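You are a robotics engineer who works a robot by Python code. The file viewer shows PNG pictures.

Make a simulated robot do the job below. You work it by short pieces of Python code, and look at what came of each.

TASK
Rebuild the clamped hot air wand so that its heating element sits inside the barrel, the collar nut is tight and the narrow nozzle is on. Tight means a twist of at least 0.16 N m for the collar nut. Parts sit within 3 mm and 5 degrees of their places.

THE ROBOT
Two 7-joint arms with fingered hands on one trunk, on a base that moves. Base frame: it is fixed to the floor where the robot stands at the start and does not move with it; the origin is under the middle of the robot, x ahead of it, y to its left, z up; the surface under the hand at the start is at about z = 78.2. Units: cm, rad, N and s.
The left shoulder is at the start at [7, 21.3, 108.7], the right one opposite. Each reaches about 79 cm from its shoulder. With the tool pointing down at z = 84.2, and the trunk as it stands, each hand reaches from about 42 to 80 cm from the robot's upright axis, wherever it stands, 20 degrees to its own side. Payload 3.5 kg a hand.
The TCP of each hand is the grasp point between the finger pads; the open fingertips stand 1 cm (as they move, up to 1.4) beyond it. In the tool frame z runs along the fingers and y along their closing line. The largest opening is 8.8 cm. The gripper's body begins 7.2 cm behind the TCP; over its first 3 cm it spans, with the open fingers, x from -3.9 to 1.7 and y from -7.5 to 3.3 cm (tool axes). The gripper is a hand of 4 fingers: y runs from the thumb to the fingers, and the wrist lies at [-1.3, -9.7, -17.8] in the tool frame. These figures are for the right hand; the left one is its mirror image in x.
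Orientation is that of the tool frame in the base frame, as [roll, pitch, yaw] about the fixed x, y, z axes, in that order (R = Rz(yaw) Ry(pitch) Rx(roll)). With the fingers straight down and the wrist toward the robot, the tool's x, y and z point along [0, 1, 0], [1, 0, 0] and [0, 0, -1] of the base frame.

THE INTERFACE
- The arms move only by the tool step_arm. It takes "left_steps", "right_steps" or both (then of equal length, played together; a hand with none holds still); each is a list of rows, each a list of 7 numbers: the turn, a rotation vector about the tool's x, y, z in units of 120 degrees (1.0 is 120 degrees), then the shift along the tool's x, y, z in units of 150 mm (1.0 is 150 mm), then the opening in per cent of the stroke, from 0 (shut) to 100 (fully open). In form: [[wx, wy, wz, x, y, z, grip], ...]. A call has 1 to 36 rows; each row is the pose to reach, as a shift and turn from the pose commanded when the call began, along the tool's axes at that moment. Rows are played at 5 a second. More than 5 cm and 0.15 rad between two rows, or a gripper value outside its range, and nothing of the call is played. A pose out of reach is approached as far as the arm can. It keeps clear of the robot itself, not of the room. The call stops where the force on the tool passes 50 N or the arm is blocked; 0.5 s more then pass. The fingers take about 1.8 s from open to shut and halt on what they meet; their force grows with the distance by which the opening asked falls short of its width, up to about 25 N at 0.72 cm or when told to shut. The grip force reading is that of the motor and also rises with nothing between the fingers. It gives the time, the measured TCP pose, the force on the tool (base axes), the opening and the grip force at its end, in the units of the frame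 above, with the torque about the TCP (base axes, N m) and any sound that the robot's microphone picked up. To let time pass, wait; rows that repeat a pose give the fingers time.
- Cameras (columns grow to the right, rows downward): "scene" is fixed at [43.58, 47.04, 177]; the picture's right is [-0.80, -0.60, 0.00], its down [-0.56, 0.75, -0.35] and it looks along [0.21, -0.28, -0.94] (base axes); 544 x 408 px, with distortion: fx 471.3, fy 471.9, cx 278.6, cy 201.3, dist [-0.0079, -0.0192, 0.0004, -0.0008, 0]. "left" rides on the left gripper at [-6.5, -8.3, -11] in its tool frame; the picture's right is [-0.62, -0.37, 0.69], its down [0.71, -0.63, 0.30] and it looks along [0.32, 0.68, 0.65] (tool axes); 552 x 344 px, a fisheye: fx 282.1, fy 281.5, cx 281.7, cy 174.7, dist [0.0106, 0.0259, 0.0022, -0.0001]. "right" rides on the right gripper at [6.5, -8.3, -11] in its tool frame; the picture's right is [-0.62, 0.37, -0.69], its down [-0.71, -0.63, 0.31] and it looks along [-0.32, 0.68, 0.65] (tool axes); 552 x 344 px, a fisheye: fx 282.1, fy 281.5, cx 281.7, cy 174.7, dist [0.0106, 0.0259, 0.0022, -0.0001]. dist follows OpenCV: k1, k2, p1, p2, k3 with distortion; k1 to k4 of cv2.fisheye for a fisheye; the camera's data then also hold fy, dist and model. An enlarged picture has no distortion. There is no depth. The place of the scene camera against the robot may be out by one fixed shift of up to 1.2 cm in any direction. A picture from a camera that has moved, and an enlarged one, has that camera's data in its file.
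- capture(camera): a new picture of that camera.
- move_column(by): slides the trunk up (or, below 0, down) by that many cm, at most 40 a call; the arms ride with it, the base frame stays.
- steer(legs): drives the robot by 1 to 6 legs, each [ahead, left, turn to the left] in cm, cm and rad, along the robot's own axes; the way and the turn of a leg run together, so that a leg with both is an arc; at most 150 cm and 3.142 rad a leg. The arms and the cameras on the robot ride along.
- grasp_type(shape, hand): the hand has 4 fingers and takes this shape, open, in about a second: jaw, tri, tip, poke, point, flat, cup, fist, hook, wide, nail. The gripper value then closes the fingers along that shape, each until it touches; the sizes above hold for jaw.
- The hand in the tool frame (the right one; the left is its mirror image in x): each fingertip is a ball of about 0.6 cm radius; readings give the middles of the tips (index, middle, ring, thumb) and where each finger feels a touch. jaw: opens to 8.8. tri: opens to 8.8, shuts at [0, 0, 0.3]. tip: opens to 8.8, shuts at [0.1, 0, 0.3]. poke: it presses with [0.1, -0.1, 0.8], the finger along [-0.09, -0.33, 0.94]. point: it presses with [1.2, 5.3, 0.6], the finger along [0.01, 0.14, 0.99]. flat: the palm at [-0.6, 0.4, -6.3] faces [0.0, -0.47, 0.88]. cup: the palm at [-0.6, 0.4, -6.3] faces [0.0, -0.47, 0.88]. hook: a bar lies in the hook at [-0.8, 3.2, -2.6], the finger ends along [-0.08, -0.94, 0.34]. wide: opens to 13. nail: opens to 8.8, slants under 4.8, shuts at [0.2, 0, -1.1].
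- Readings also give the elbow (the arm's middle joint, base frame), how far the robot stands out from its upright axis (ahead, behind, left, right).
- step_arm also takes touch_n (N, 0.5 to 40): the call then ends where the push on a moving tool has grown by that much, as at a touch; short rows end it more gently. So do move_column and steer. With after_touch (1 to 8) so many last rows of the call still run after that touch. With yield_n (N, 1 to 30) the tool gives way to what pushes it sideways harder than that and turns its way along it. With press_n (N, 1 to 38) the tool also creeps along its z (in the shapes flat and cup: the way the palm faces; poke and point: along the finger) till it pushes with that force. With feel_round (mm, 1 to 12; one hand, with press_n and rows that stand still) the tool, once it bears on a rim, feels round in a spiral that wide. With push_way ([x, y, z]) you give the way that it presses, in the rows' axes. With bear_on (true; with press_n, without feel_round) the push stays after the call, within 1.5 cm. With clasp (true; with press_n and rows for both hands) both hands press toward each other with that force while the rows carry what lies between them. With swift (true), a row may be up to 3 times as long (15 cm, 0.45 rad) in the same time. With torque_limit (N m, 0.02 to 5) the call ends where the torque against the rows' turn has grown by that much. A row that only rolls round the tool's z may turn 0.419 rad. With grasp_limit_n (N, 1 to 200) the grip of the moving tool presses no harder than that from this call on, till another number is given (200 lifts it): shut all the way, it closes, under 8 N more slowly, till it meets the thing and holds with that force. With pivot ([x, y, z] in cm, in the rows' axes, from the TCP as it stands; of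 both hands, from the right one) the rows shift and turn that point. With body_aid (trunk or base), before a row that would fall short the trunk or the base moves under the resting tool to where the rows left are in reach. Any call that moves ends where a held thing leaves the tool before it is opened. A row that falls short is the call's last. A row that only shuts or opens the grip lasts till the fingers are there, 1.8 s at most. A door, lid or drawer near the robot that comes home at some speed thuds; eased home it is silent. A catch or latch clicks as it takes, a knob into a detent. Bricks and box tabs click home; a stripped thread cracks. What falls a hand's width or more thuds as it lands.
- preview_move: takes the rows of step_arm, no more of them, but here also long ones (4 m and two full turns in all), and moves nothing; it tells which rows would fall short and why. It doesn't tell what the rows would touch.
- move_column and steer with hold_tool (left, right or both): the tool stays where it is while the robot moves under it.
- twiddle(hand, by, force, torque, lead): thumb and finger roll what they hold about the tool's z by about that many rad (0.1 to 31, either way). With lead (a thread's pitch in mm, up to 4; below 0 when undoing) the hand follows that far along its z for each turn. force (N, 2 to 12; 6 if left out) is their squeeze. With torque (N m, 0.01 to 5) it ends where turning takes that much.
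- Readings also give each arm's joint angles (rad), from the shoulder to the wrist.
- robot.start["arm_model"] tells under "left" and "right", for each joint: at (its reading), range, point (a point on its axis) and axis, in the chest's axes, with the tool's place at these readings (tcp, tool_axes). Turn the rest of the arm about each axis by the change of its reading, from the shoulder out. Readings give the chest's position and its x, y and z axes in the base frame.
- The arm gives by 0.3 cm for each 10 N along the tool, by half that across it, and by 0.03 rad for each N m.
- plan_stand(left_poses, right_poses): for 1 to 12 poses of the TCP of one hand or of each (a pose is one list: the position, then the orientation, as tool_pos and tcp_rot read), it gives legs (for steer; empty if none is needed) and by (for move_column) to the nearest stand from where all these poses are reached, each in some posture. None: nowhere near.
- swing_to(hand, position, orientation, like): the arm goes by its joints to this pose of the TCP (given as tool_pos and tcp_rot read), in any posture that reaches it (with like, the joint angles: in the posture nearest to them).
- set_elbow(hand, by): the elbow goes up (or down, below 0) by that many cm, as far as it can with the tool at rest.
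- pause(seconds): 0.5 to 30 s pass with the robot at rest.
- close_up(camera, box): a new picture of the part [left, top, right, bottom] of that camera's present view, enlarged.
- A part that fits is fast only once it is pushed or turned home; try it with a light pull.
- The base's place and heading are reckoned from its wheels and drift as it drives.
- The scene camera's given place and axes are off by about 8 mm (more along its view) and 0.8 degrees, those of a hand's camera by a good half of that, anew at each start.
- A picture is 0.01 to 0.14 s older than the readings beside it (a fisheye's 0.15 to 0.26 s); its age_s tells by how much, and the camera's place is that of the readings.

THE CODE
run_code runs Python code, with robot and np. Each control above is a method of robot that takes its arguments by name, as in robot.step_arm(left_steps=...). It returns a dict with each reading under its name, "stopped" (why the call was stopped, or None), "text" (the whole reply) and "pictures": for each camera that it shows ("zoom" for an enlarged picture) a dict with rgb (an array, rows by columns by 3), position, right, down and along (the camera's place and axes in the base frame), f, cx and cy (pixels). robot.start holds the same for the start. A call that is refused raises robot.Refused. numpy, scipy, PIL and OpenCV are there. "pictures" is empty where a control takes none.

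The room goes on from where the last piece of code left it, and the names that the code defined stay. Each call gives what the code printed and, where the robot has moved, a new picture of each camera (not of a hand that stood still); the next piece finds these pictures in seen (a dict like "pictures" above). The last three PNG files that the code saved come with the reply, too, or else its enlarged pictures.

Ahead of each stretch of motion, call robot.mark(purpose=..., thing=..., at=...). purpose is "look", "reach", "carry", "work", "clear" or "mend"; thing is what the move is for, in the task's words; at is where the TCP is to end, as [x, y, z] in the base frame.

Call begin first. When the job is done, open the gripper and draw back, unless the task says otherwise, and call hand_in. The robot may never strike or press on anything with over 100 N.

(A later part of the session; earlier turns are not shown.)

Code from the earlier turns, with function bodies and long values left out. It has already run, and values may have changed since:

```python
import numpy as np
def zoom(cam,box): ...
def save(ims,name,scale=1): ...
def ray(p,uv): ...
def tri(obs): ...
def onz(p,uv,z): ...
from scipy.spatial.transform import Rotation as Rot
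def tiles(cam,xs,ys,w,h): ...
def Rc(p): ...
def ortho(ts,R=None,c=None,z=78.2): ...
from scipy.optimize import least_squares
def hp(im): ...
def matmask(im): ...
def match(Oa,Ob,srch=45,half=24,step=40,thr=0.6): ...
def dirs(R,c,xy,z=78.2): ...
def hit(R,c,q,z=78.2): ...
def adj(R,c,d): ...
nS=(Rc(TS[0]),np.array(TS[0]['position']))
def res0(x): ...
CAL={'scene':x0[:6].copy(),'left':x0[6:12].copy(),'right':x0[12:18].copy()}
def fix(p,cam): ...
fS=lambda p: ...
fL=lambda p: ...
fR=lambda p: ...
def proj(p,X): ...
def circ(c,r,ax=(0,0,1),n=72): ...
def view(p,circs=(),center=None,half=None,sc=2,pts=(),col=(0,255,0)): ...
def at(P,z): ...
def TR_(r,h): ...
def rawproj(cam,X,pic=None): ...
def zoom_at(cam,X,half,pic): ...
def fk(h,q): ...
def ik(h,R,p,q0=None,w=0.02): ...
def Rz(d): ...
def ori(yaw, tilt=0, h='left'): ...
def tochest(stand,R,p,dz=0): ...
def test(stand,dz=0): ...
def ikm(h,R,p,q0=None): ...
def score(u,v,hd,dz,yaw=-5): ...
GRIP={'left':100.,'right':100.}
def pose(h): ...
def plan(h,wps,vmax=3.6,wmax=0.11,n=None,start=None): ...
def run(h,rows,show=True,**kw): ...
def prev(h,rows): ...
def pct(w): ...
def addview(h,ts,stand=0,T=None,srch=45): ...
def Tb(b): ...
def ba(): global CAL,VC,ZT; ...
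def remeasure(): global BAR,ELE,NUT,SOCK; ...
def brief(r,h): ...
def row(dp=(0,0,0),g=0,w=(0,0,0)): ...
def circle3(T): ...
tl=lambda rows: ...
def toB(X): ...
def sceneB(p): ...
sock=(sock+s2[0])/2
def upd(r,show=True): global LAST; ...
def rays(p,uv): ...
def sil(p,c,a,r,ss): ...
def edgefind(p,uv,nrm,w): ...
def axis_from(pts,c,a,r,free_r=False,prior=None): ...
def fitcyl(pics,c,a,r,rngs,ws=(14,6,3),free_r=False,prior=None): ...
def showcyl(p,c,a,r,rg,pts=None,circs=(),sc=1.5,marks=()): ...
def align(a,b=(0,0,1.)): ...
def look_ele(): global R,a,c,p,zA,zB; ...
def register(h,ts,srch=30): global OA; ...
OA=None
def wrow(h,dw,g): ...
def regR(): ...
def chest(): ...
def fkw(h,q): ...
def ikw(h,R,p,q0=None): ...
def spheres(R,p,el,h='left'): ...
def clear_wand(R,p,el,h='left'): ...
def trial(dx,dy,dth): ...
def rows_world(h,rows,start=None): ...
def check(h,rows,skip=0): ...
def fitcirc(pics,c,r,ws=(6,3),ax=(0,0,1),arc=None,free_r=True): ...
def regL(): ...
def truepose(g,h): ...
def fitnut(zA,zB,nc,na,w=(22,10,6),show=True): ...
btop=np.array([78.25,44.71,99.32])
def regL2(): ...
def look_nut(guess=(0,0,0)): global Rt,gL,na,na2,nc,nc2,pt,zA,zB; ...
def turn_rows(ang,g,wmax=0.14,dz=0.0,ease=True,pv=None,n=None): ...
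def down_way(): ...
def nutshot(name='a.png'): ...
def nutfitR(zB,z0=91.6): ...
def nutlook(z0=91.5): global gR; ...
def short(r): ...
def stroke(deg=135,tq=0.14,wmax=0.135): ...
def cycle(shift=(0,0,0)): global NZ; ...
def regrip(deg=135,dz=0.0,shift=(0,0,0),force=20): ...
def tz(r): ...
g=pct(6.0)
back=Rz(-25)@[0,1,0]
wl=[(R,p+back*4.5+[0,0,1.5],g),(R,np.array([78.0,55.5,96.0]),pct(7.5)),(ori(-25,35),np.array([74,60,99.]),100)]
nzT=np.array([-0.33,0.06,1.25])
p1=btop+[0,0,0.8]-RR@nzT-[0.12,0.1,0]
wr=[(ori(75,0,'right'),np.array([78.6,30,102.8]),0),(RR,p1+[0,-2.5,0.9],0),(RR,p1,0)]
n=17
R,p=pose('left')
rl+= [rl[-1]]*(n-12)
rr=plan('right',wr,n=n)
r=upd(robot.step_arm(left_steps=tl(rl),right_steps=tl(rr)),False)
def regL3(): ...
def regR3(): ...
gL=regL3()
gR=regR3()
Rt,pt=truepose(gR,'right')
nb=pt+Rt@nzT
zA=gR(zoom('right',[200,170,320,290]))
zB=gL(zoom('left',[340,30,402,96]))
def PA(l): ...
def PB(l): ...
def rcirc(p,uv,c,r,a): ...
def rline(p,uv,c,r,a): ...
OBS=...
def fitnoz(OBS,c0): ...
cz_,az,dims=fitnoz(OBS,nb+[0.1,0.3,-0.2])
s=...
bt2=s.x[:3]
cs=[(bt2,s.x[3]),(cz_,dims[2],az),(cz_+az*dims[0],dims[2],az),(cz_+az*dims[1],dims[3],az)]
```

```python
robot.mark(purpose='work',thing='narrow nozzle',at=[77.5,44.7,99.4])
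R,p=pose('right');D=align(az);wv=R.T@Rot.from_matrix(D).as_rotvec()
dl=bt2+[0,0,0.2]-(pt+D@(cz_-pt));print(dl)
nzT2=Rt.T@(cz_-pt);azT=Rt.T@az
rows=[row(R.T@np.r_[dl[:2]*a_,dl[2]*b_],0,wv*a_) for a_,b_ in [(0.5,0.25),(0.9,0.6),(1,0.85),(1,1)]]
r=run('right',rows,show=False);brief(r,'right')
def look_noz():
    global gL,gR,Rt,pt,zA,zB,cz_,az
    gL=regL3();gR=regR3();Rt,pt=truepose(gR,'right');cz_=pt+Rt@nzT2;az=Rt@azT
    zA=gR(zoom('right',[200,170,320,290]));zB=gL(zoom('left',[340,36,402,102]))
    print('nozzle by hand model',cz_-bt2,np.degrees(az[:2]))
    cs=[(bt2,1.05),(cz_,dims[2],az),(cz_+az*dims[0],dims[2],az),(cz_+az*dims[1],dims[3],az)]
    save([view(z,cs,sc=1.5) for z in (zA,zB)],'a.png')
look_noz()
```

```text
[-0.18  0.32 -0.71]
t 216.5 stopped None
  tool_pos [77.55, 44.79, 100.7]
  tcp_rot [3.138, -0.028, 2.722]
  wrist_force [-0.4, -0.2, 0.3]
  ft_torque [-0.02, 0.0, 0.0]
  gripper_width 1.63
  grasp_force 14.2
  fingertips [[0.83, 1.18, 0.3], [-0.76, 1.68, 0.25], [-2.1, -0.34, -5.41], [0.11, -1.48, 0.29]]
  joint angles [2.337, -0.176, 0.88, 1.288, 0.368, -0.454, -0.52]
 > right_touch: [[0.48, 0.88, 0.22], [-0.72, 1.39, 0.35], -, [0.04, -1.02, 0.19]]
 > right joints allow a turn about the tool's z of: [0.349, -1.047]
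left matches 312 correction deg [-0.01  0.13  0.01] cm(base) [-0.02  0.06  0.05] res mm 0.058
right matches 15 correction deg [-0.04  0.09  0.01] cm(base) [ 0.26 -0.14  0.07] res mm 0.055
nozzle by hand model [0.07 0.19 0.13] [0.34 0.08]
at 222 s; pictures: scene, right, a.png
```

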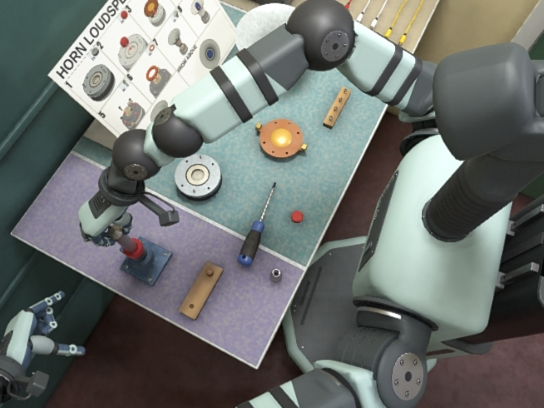

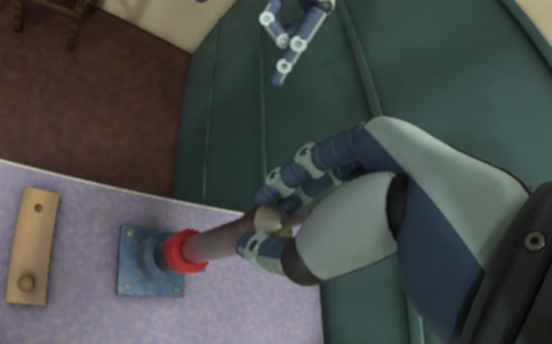

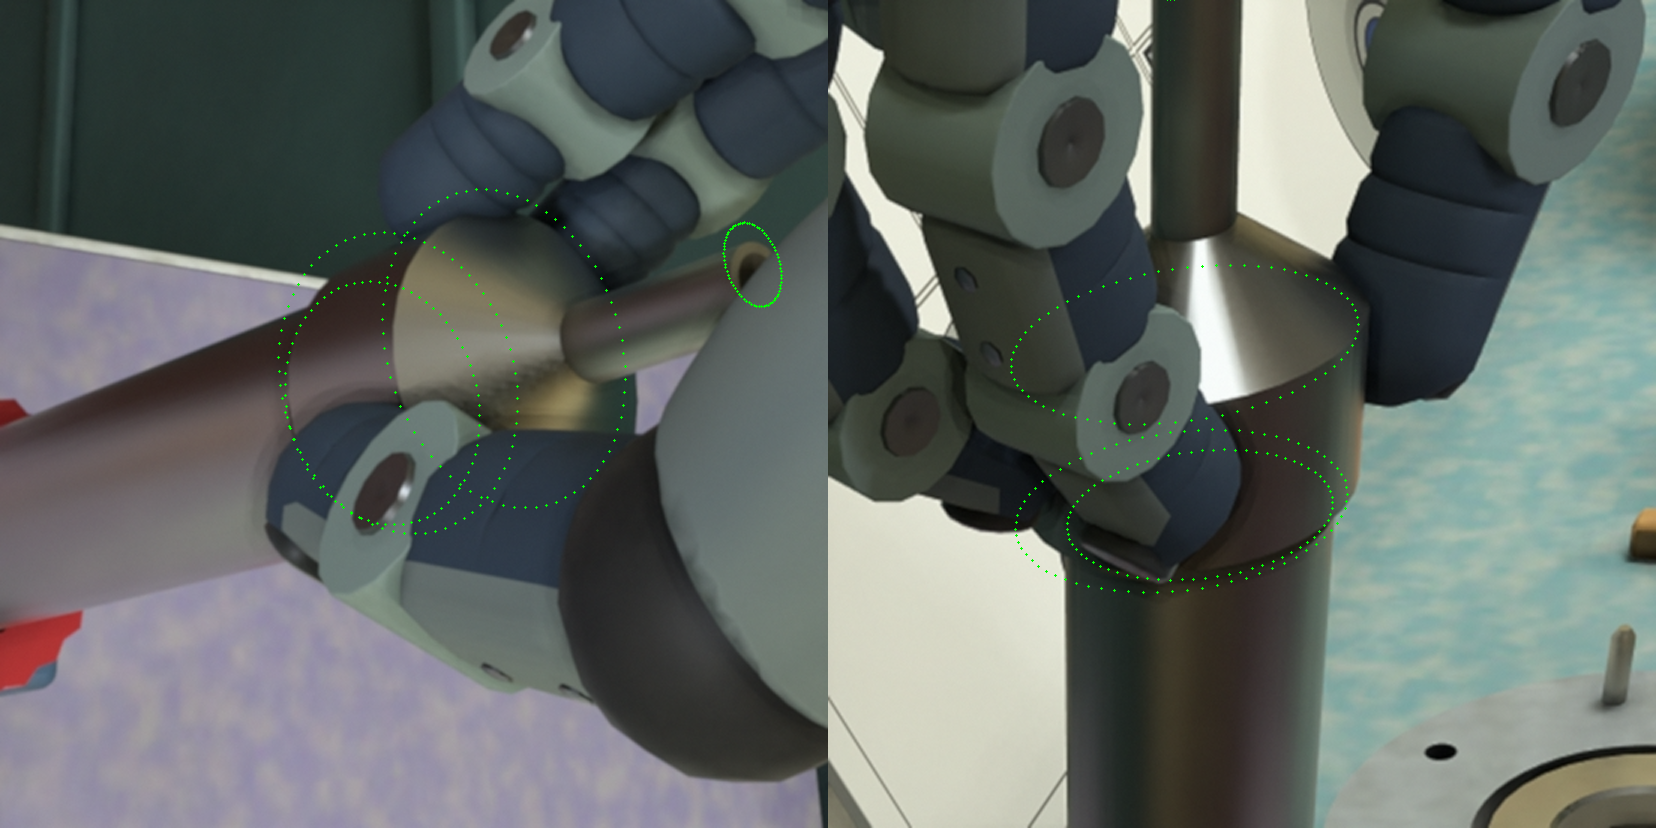

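```python
_register=register
def register(h,ts,srch=30):
    g0=_register(h,ts,srch);q0=g0(ts[0])
    def g(p):
        q=dict(p);q.update({k:q0[k] for k in ('right','down','along','position')});return q
    return g
gL=regL3();gR=regR3();zA=gR(zA);zB=gL(zB)
OBS=[(zA,'c',1,PA([(393,340),(399,282),(422,243),(455,219),(495,213),(545,222),(603,285),(636,395),(400,392)])),
     (zA,'t',0,PA([(580,300),(725,262),(597,383),(695,354)])),(zA,'c',2,PA([(730,270),(748,242),(738,292)])),
     (zB,'c',1,PB([(1215,403),(1280,394),(1330,367),(1367,325)])),(zB,'c',0,PB([(1230,570),(1290,552),(1340,517),(1050,545)])),(zB,'s',0,PB([(1365,360),(1358,475)])),(zB,'t',0,PB([(1153,20),(1152,200),(1243,20),(1237,200)]))]
cz_,az,dims=fitnoz(OBS,bt2+[0,0,0.2])
zA5=gR(zoom('right',[170,190,290,290]));zB5=gL(zoom('left',[340,60,402,140]))
cb_,ab,rb,e,pb=fitcyl([zA5,zB5],at(bt2,96),[0,0,1.],1.05,[(-4,2.6),(-3.5,2.8)],ws=(6,4,3),free_r=True);bt3=cb_+ab*(99.23-96);print('barrel',bt3,np.degrees(ab[:2]),rb,e)
print('nozzle',cz_,np.degrees(az[:2]),'offset',cz_-bt3)
cs=[(bt3,1.05),(cz_,dims[2],az),(cz_+az*dims[0],dims[2],az),(cz_+az*dims[1],dims[3],az)]
save([view(z,cs,sc=1.5) for z in (zA,zB)],'a.png')
save([showcyl(z,cb_,ab,rb,(-4,3),q[1],cs,sc=1.2) for z,q in zip((zA5,zB5),pb)],'b.png')
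```

```text
left matches 316 correction deg [-0.02  0.13  0.03] cm(base) [-0.02  0.06  0.07] res mm 0.068
right matches 15 correction deg [-0.04  0.1  -0.  ] cm(base) [ 0.24 -0.14  0.06] res mm 0.051
dims [1.45 4.11 1.32 0.31] res 0.02
barrel [78.28 44.68 99.23] [ 0.21 -0.09] 1.0706616924113768 0.003983760452323848
nozzle [78.37 44.69 99.39] [-0.35  0.98] offset [0.09 0.   0.16]
at 229 s; pictures: a.png, b.png
```

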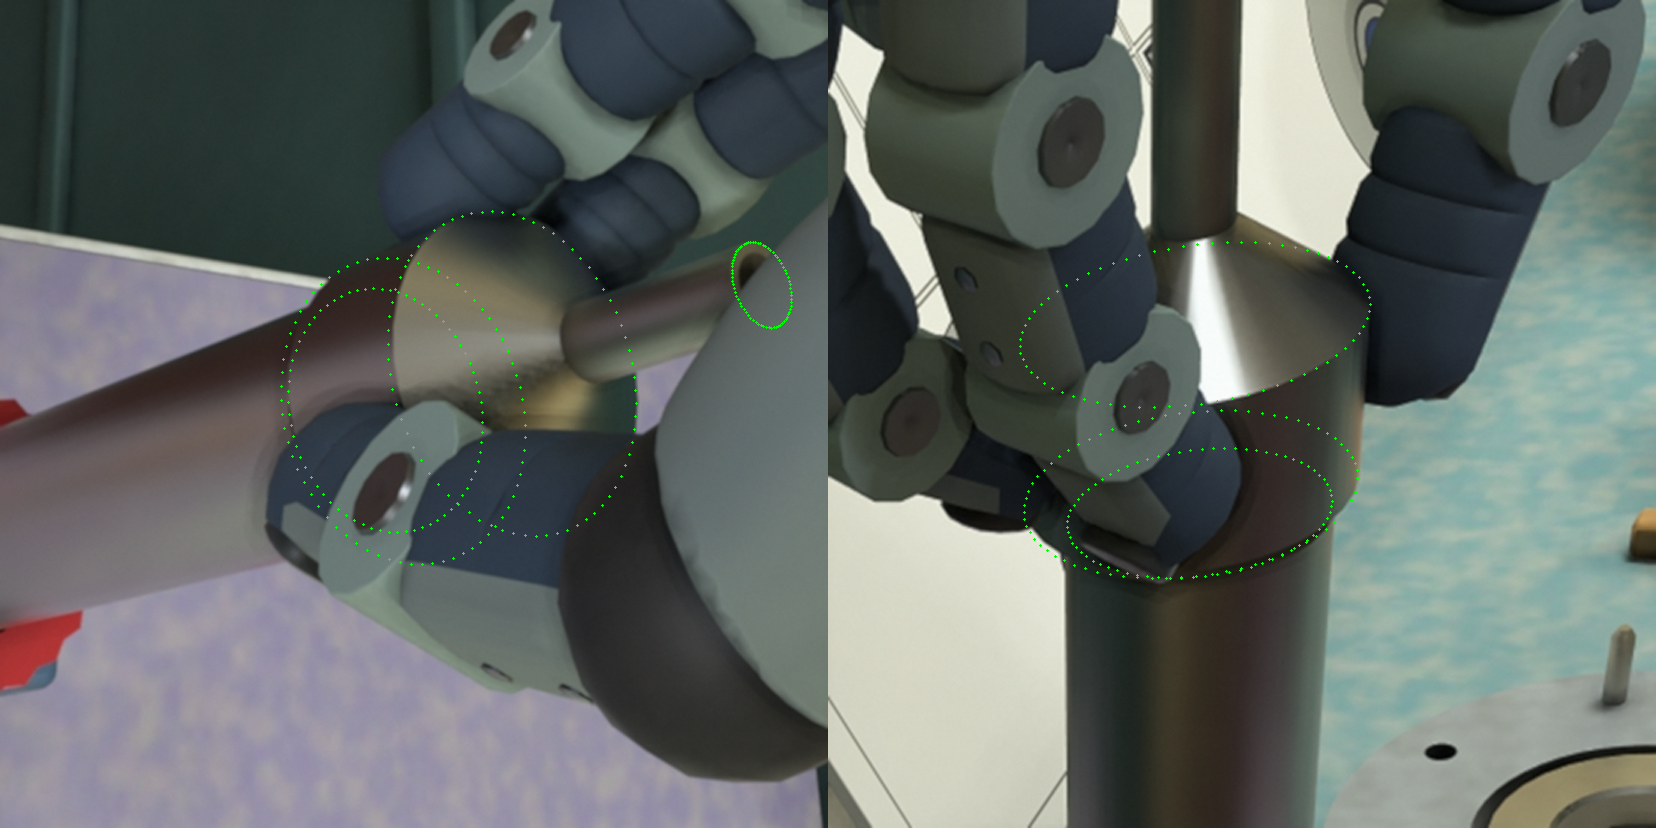

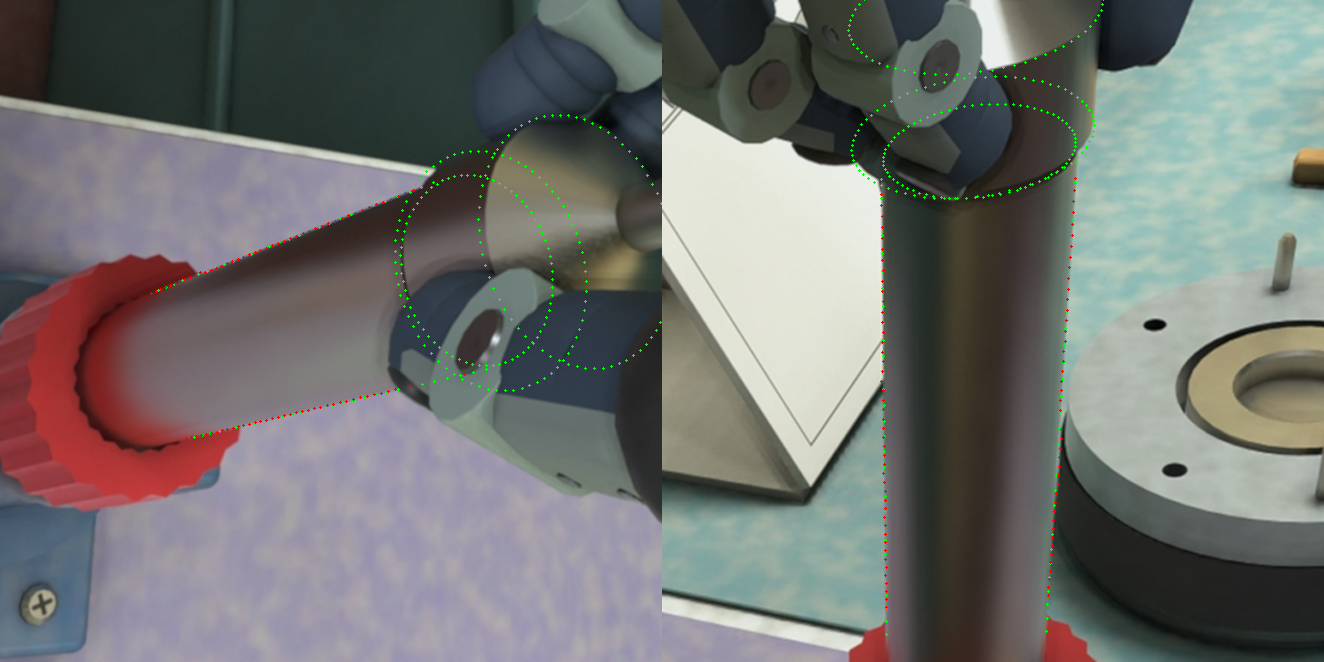

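```python
zs=np.r_[0.04,np.arange(0.15,1.95,0.14)]
rows=[wrow('right',[-0.08,0.01,-z],0) for z in zs]
r=run('right',rows,show=False,touch_n=7);brief(r,'right')
zA=zoom('right',[200,170,320,290]);zB=gL(zoom('left',[340,40,402,106]))
save([view(zA,[],sc=1.5),view(zB,[(bt3,1.05),(bt3-[0,0,1.2],1.31)],sc=1.5)],'a.png')
```

```text
t 234.0 stopped stopped in row 14 (right hand): the force on the tool changed by as much as was asked; the commanded pose now lies on the row's line, as far along as the tool got
  tool_pos [77.45, 44.83, 99.67]
  tcp_rot [3.138, -0.028, 2.722]
  wrist_force [0.1, -1.4, 0.8]
  ft_torque [-0.01, -0.02, 0.01]
  gripper_width 1.7
  grasp_force 14.0
  fingertips [[0.8, 1.03, 0.31], [-0.65, 1.68, 0.28], [-2.1, -0.34, -5.41], [-0.04, -1.5, 0.19]]
  joint angles [2.307, -0.169, 0.895, 1.297, 0.391, -0.419, -0.543]
 > right_touch: [[0.45, 0.83, 0.29], [-0.75, 1.31, 0.27], -, [-0.08, -1.14, 0.28]]
 > right joints allow a turn about the tool's z of: [0.349, -1.047]
 > stopped in row 14 (right hand): the force on the tool changed by as much as was asked; the commanded pose now lies on the row's line, as far along as the tool got
at 234 s; pictures: scene, right, a.png
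```

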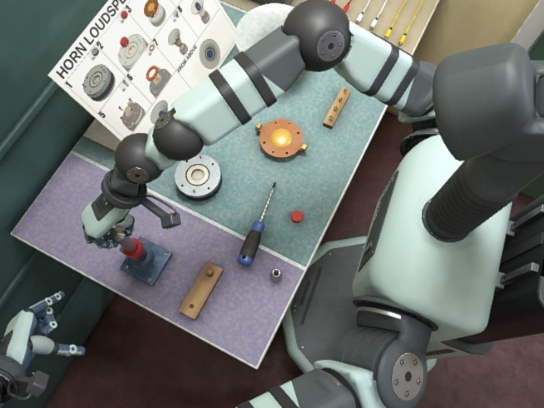

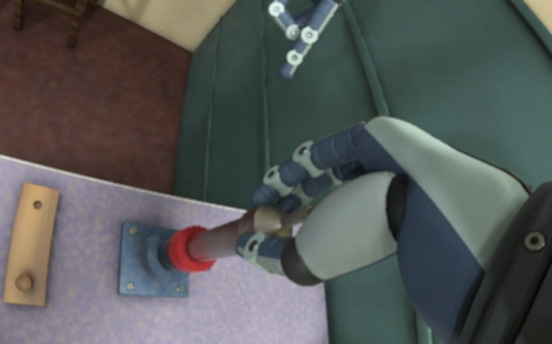

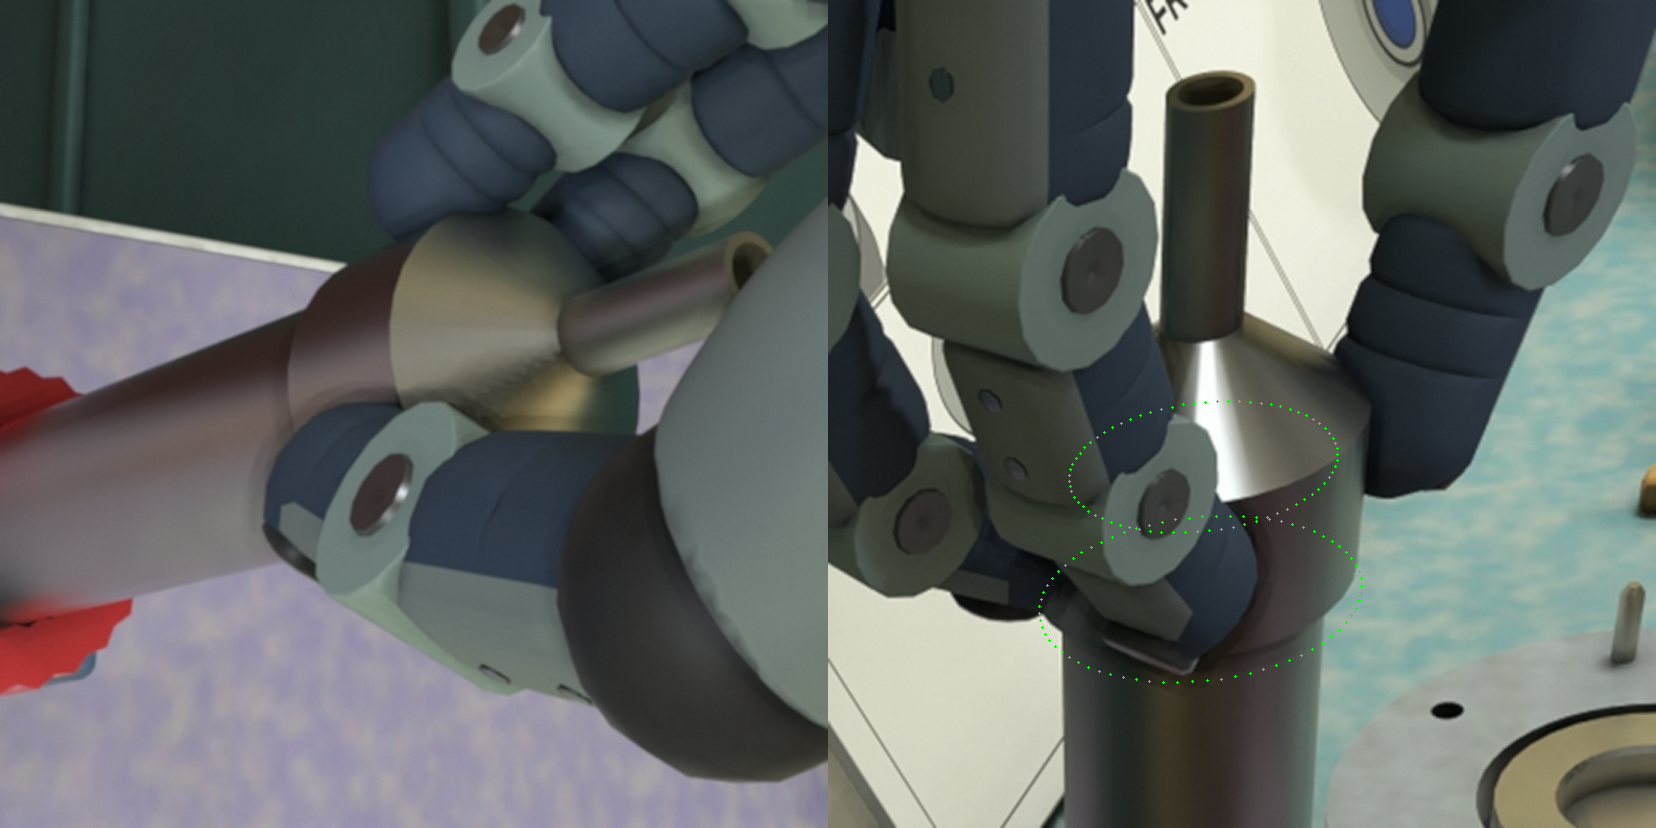

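```python
rows=[wrow('right',[0,-0.02,-z],0) for z in np.arange(0.08,1.15,0.09)]
r=run('right',rows,show=False,touch_n=14,grasp_limit_n=22);brief(r,'right')
zA=zoom('right',[200,170,320,290]);zB=gL(zoom('left',[340,40,402,106]))
save([view(zA,[],sc=1.5),view(zB,[(bt3,1.05),(bt3-[0,0,1.2],1.31)],sc=1.5)],'a.png')
```

```text
t 239.4 stopped None
  tool_pos [77.53, 44.88, 98.96]
  tcp_rot [3.13, -0.026, 2.722]
  wrist_force [-0.6, 0.4, 9.3]
  ft_torque [0.02, 0.0, 0.01]
  gripper_width 1.57
  grasp_force 22.1
  fingertips [[0.78, 1.05, 0.27], [-0.85, 1.64, 0.18], [-2.1, -0.34, -5.41], [-0.04, -1.5, 0.19]]
  joint angles [2.299, -0.168, 0.892, 1.309, 0.382, -0.396, -0.543]
 > right_touch: [[0.49, 0.8, 0.32], [-0.72, 1.31, 0.2], -, [0.01, -1.16, 0.2]]
 > right joints allow a turn about the tool's z of: [0.349, -1.047]
 > heard: snap
at 240 s; pictures: scene, right, a.png
```

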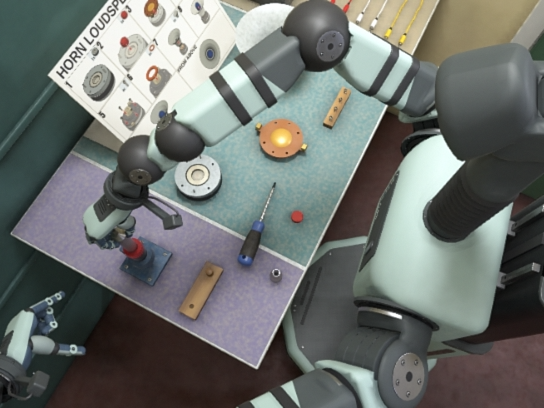

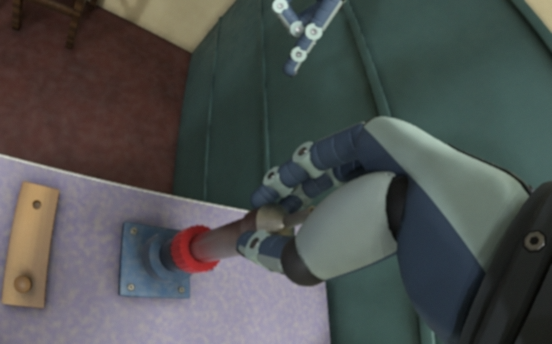

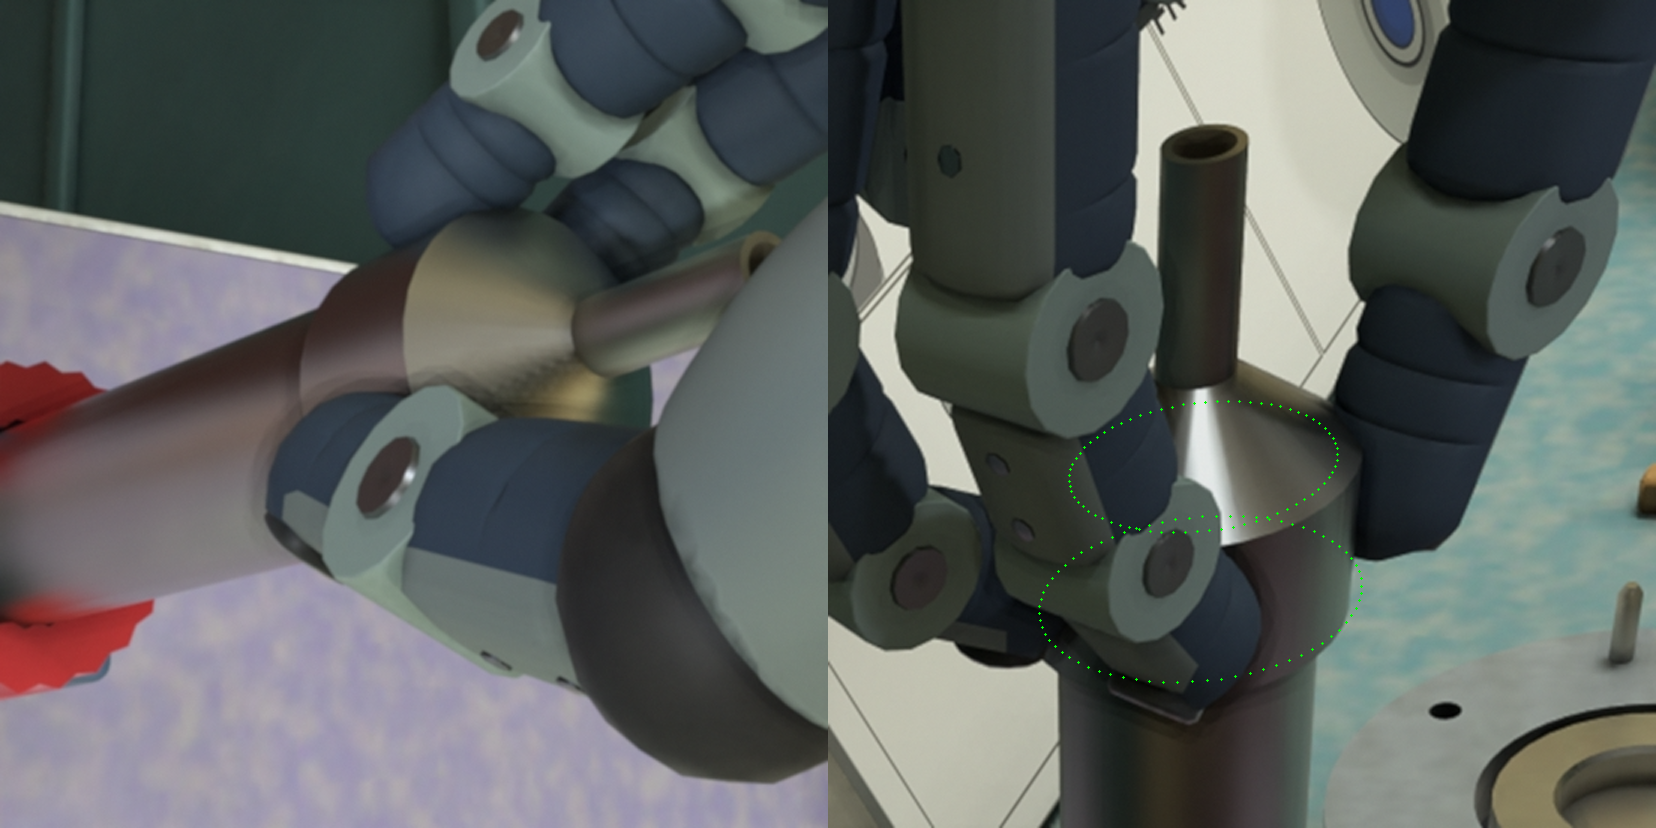

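```python
robot.mark(purpose='clear',thing='narrow nozzle',at=[73.0,27.0,107.0])
g=pct(5.5)
r=run('right',[wrow('right',[0,0,0.2],0),wrow('right',[0,0,0.2],g)],show=False)
R,p=pose('right')
rows=plan('right',[(R,p+[0,0,5.2],g),(R,p+[-1.5,-6,7.6],pct(7)),(ori(66,0,'right'),np.array([73,27,107.]),100)],vmax=2.8)
pv=prev('right',rows)
if 'every row is in reach' in pv['text']:
    r=run('right',rows,show=False);print(r['text'])
```

```text
every row is in reach
right fingertips at the last pose, as now bent (base frame): [[73.7, 30.3, 106.6], [75.0, 29.8, 106.6], [74.7, 25.6, 111.6], [71.6, 23.9, 106.7]]
time_s: 244.9
left_tool_pos: [74.02, 60.04, 99.14]
left_tcp_rot: [3.136, 0.61, 1.129]
left_wrist_force: [0.4, -0.6, 0.1]
left_ft_torque: [0.0, 0.0, 0.02]
left_gripper_width: 8.15
left_grasp_force: 0.0
left_shape: tip
left_fingertips: [[-0.01, 4.73, 0.21], [0.73, -0.24, -4.03], [2.05, -0.64, -4.59], [0.01, -4.94, 0.15]]
left_joint angles: [2.173, 0.778, 0.332, 1.028, -0.518, -1.302, -0.454]
left_elbow: [44.29, 61.77, 118.43]
right_tool_pos: [72.86, 27.02, 106.9]
right_tcp_rot: [-3.141, -0.012, 2.722]
right_wrist_force: [0.6, -0.1, 0.0]
right_ft_torque: [0.02, 0.02, 0.02]
right_gripper_width: 8.23
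right_grasp_force: 0.1
right_shape: tri
right_fingertips: [[0.73, 4.89, 0.21], [-0.68, 5.06, 0.3], [-2.0, -0.7, -4.68], [-0.09, -5.01, 0.11]]
right_joint angles: [2.733, 0.363, 0.878, 1.981, 0.428, -0.41, -0.552]
right_elbow: [59.64, -8.06, 133.84]
right joints allow a turn about the tool's z of: [1.571, -2.793]
trunk travel left (down, up): [-65.1, 18.9]
robot x, y, heading: [31.67, 14.34, 0.302]
stands out: [61.3, 26.5, 53.0, 36.5]
chest position: [31.86, 14.41, 108.73]
chest axes: [[0.954, 0.2997, -0.0031], [-0.2997, 0.954, -0.0012], [0.0026, 0.0021, 1.0]]
at 245 s; pictures: scene, right
```

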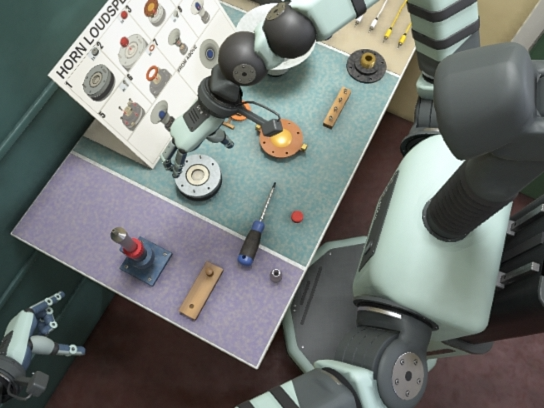

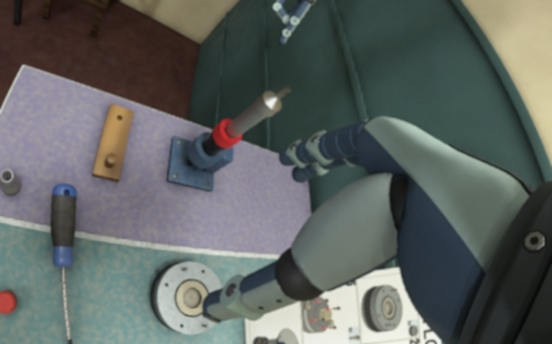

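```python
gL=regL3();gR=register('right',[zoom('right',b) for b in [[0,70,130,200],[110,90,240,220],[0,190,150,344],[130,170,300,300]]])
zA=gR(zoom('right',[200,72,300,160]));zB=gL(zoom('left',[310,35,430,180]))
cs=[(at(bt3,97.83),1.31),(at(bt3,99.26),1.31),(at(bt3,101.9),0.32),(at(sock,91.05),1.78),(at(sock,89.35),1.78)]
save([view(z,cs,sc=1.6) for z in (zA,zB)],'a.png')
T2=tiles('scene',[0,100,200,300],[40,120,200,280],120,90);S_=adj(*nS,CAL['scene'])
save([OA[::-1],ortho(T2,*S_,z=ZT)[::-1]],'b.png',0.55)
```

```text
left matches 312 correction deg [-0.02  0.13  0.03] cm(base) [-0.01  0.06  0.07] res mm 0.07
right matches 188 correction deg [-0.13 -0.02 -0.04] cm(base) [0.2  0.06 0.07] res mm 0.044
at 256 s; pictures: a.png, b.png
```

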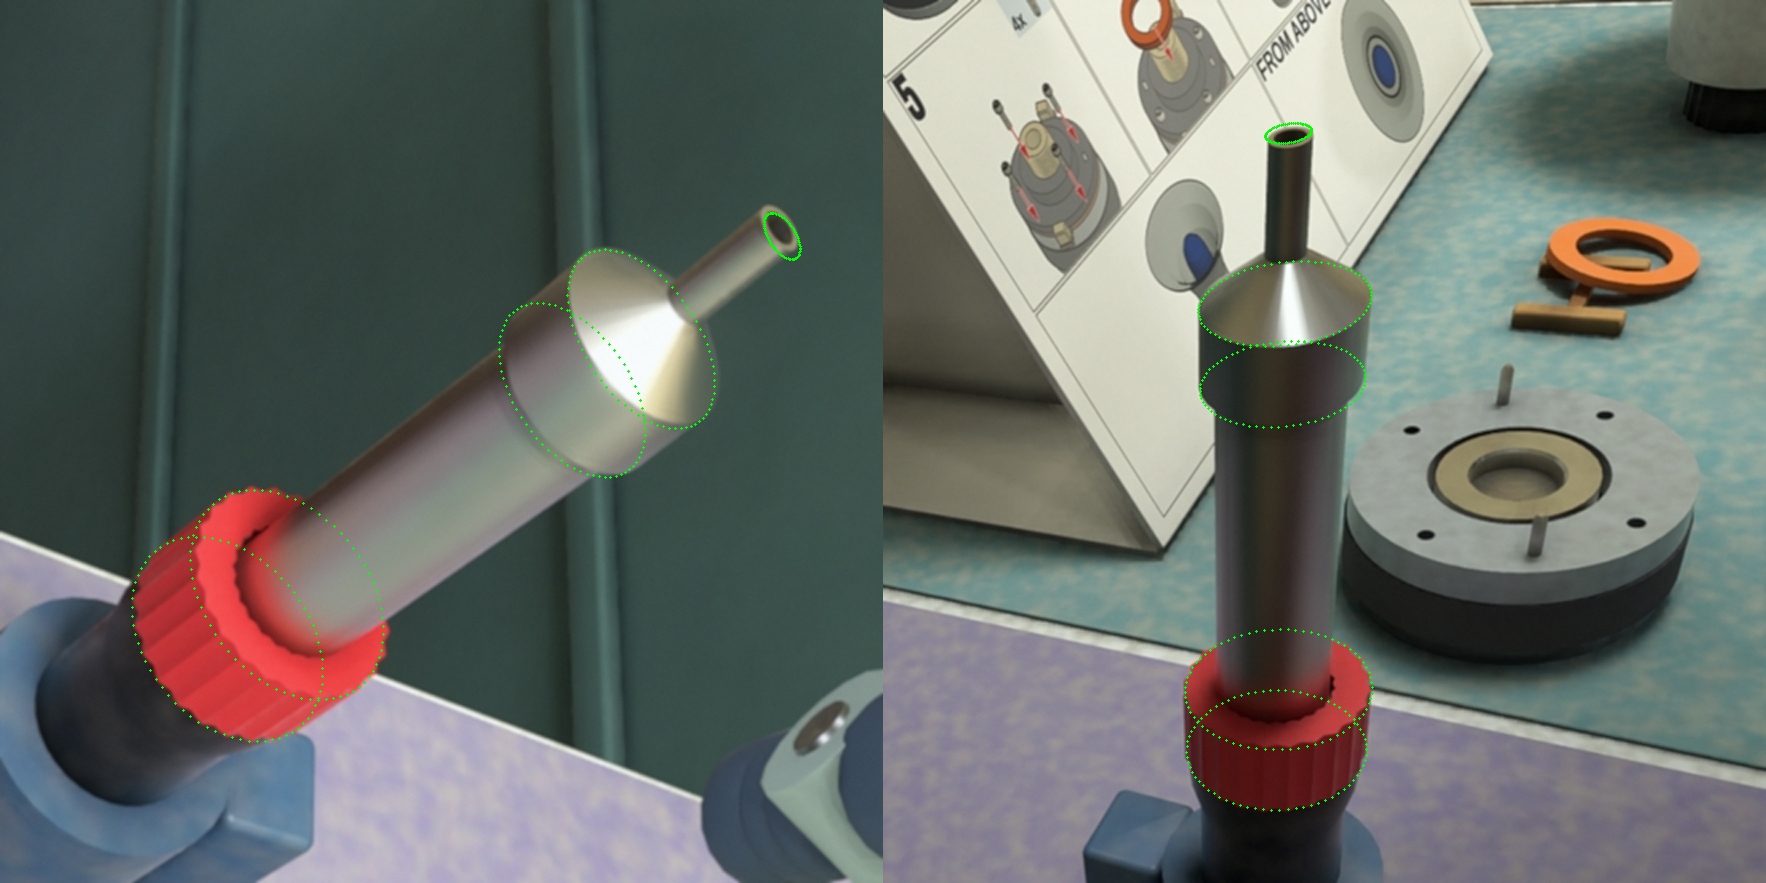

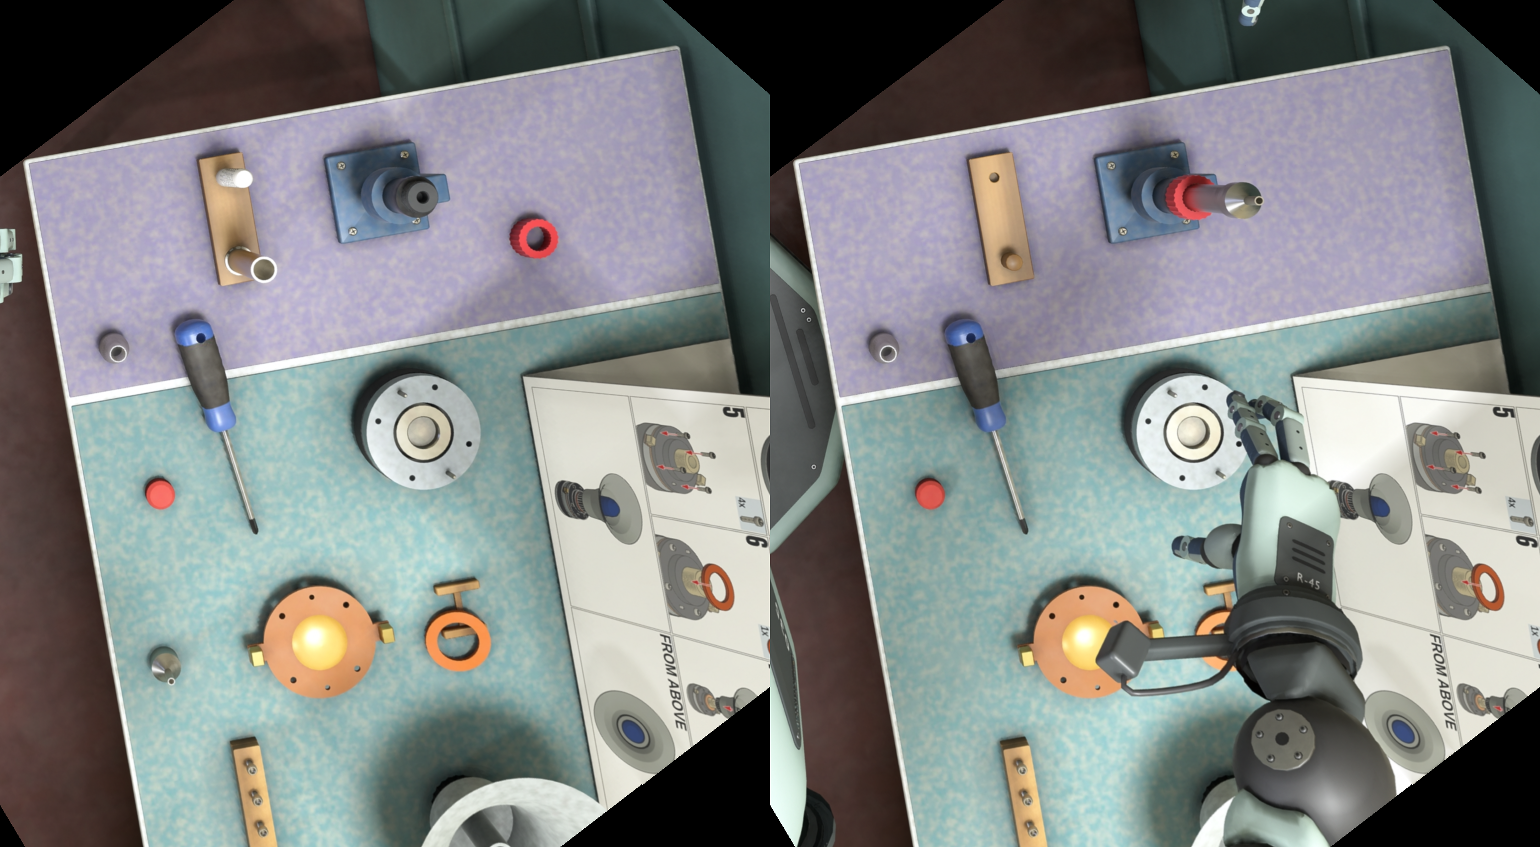

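Request:
hand_in()

```text
Handed in.
```

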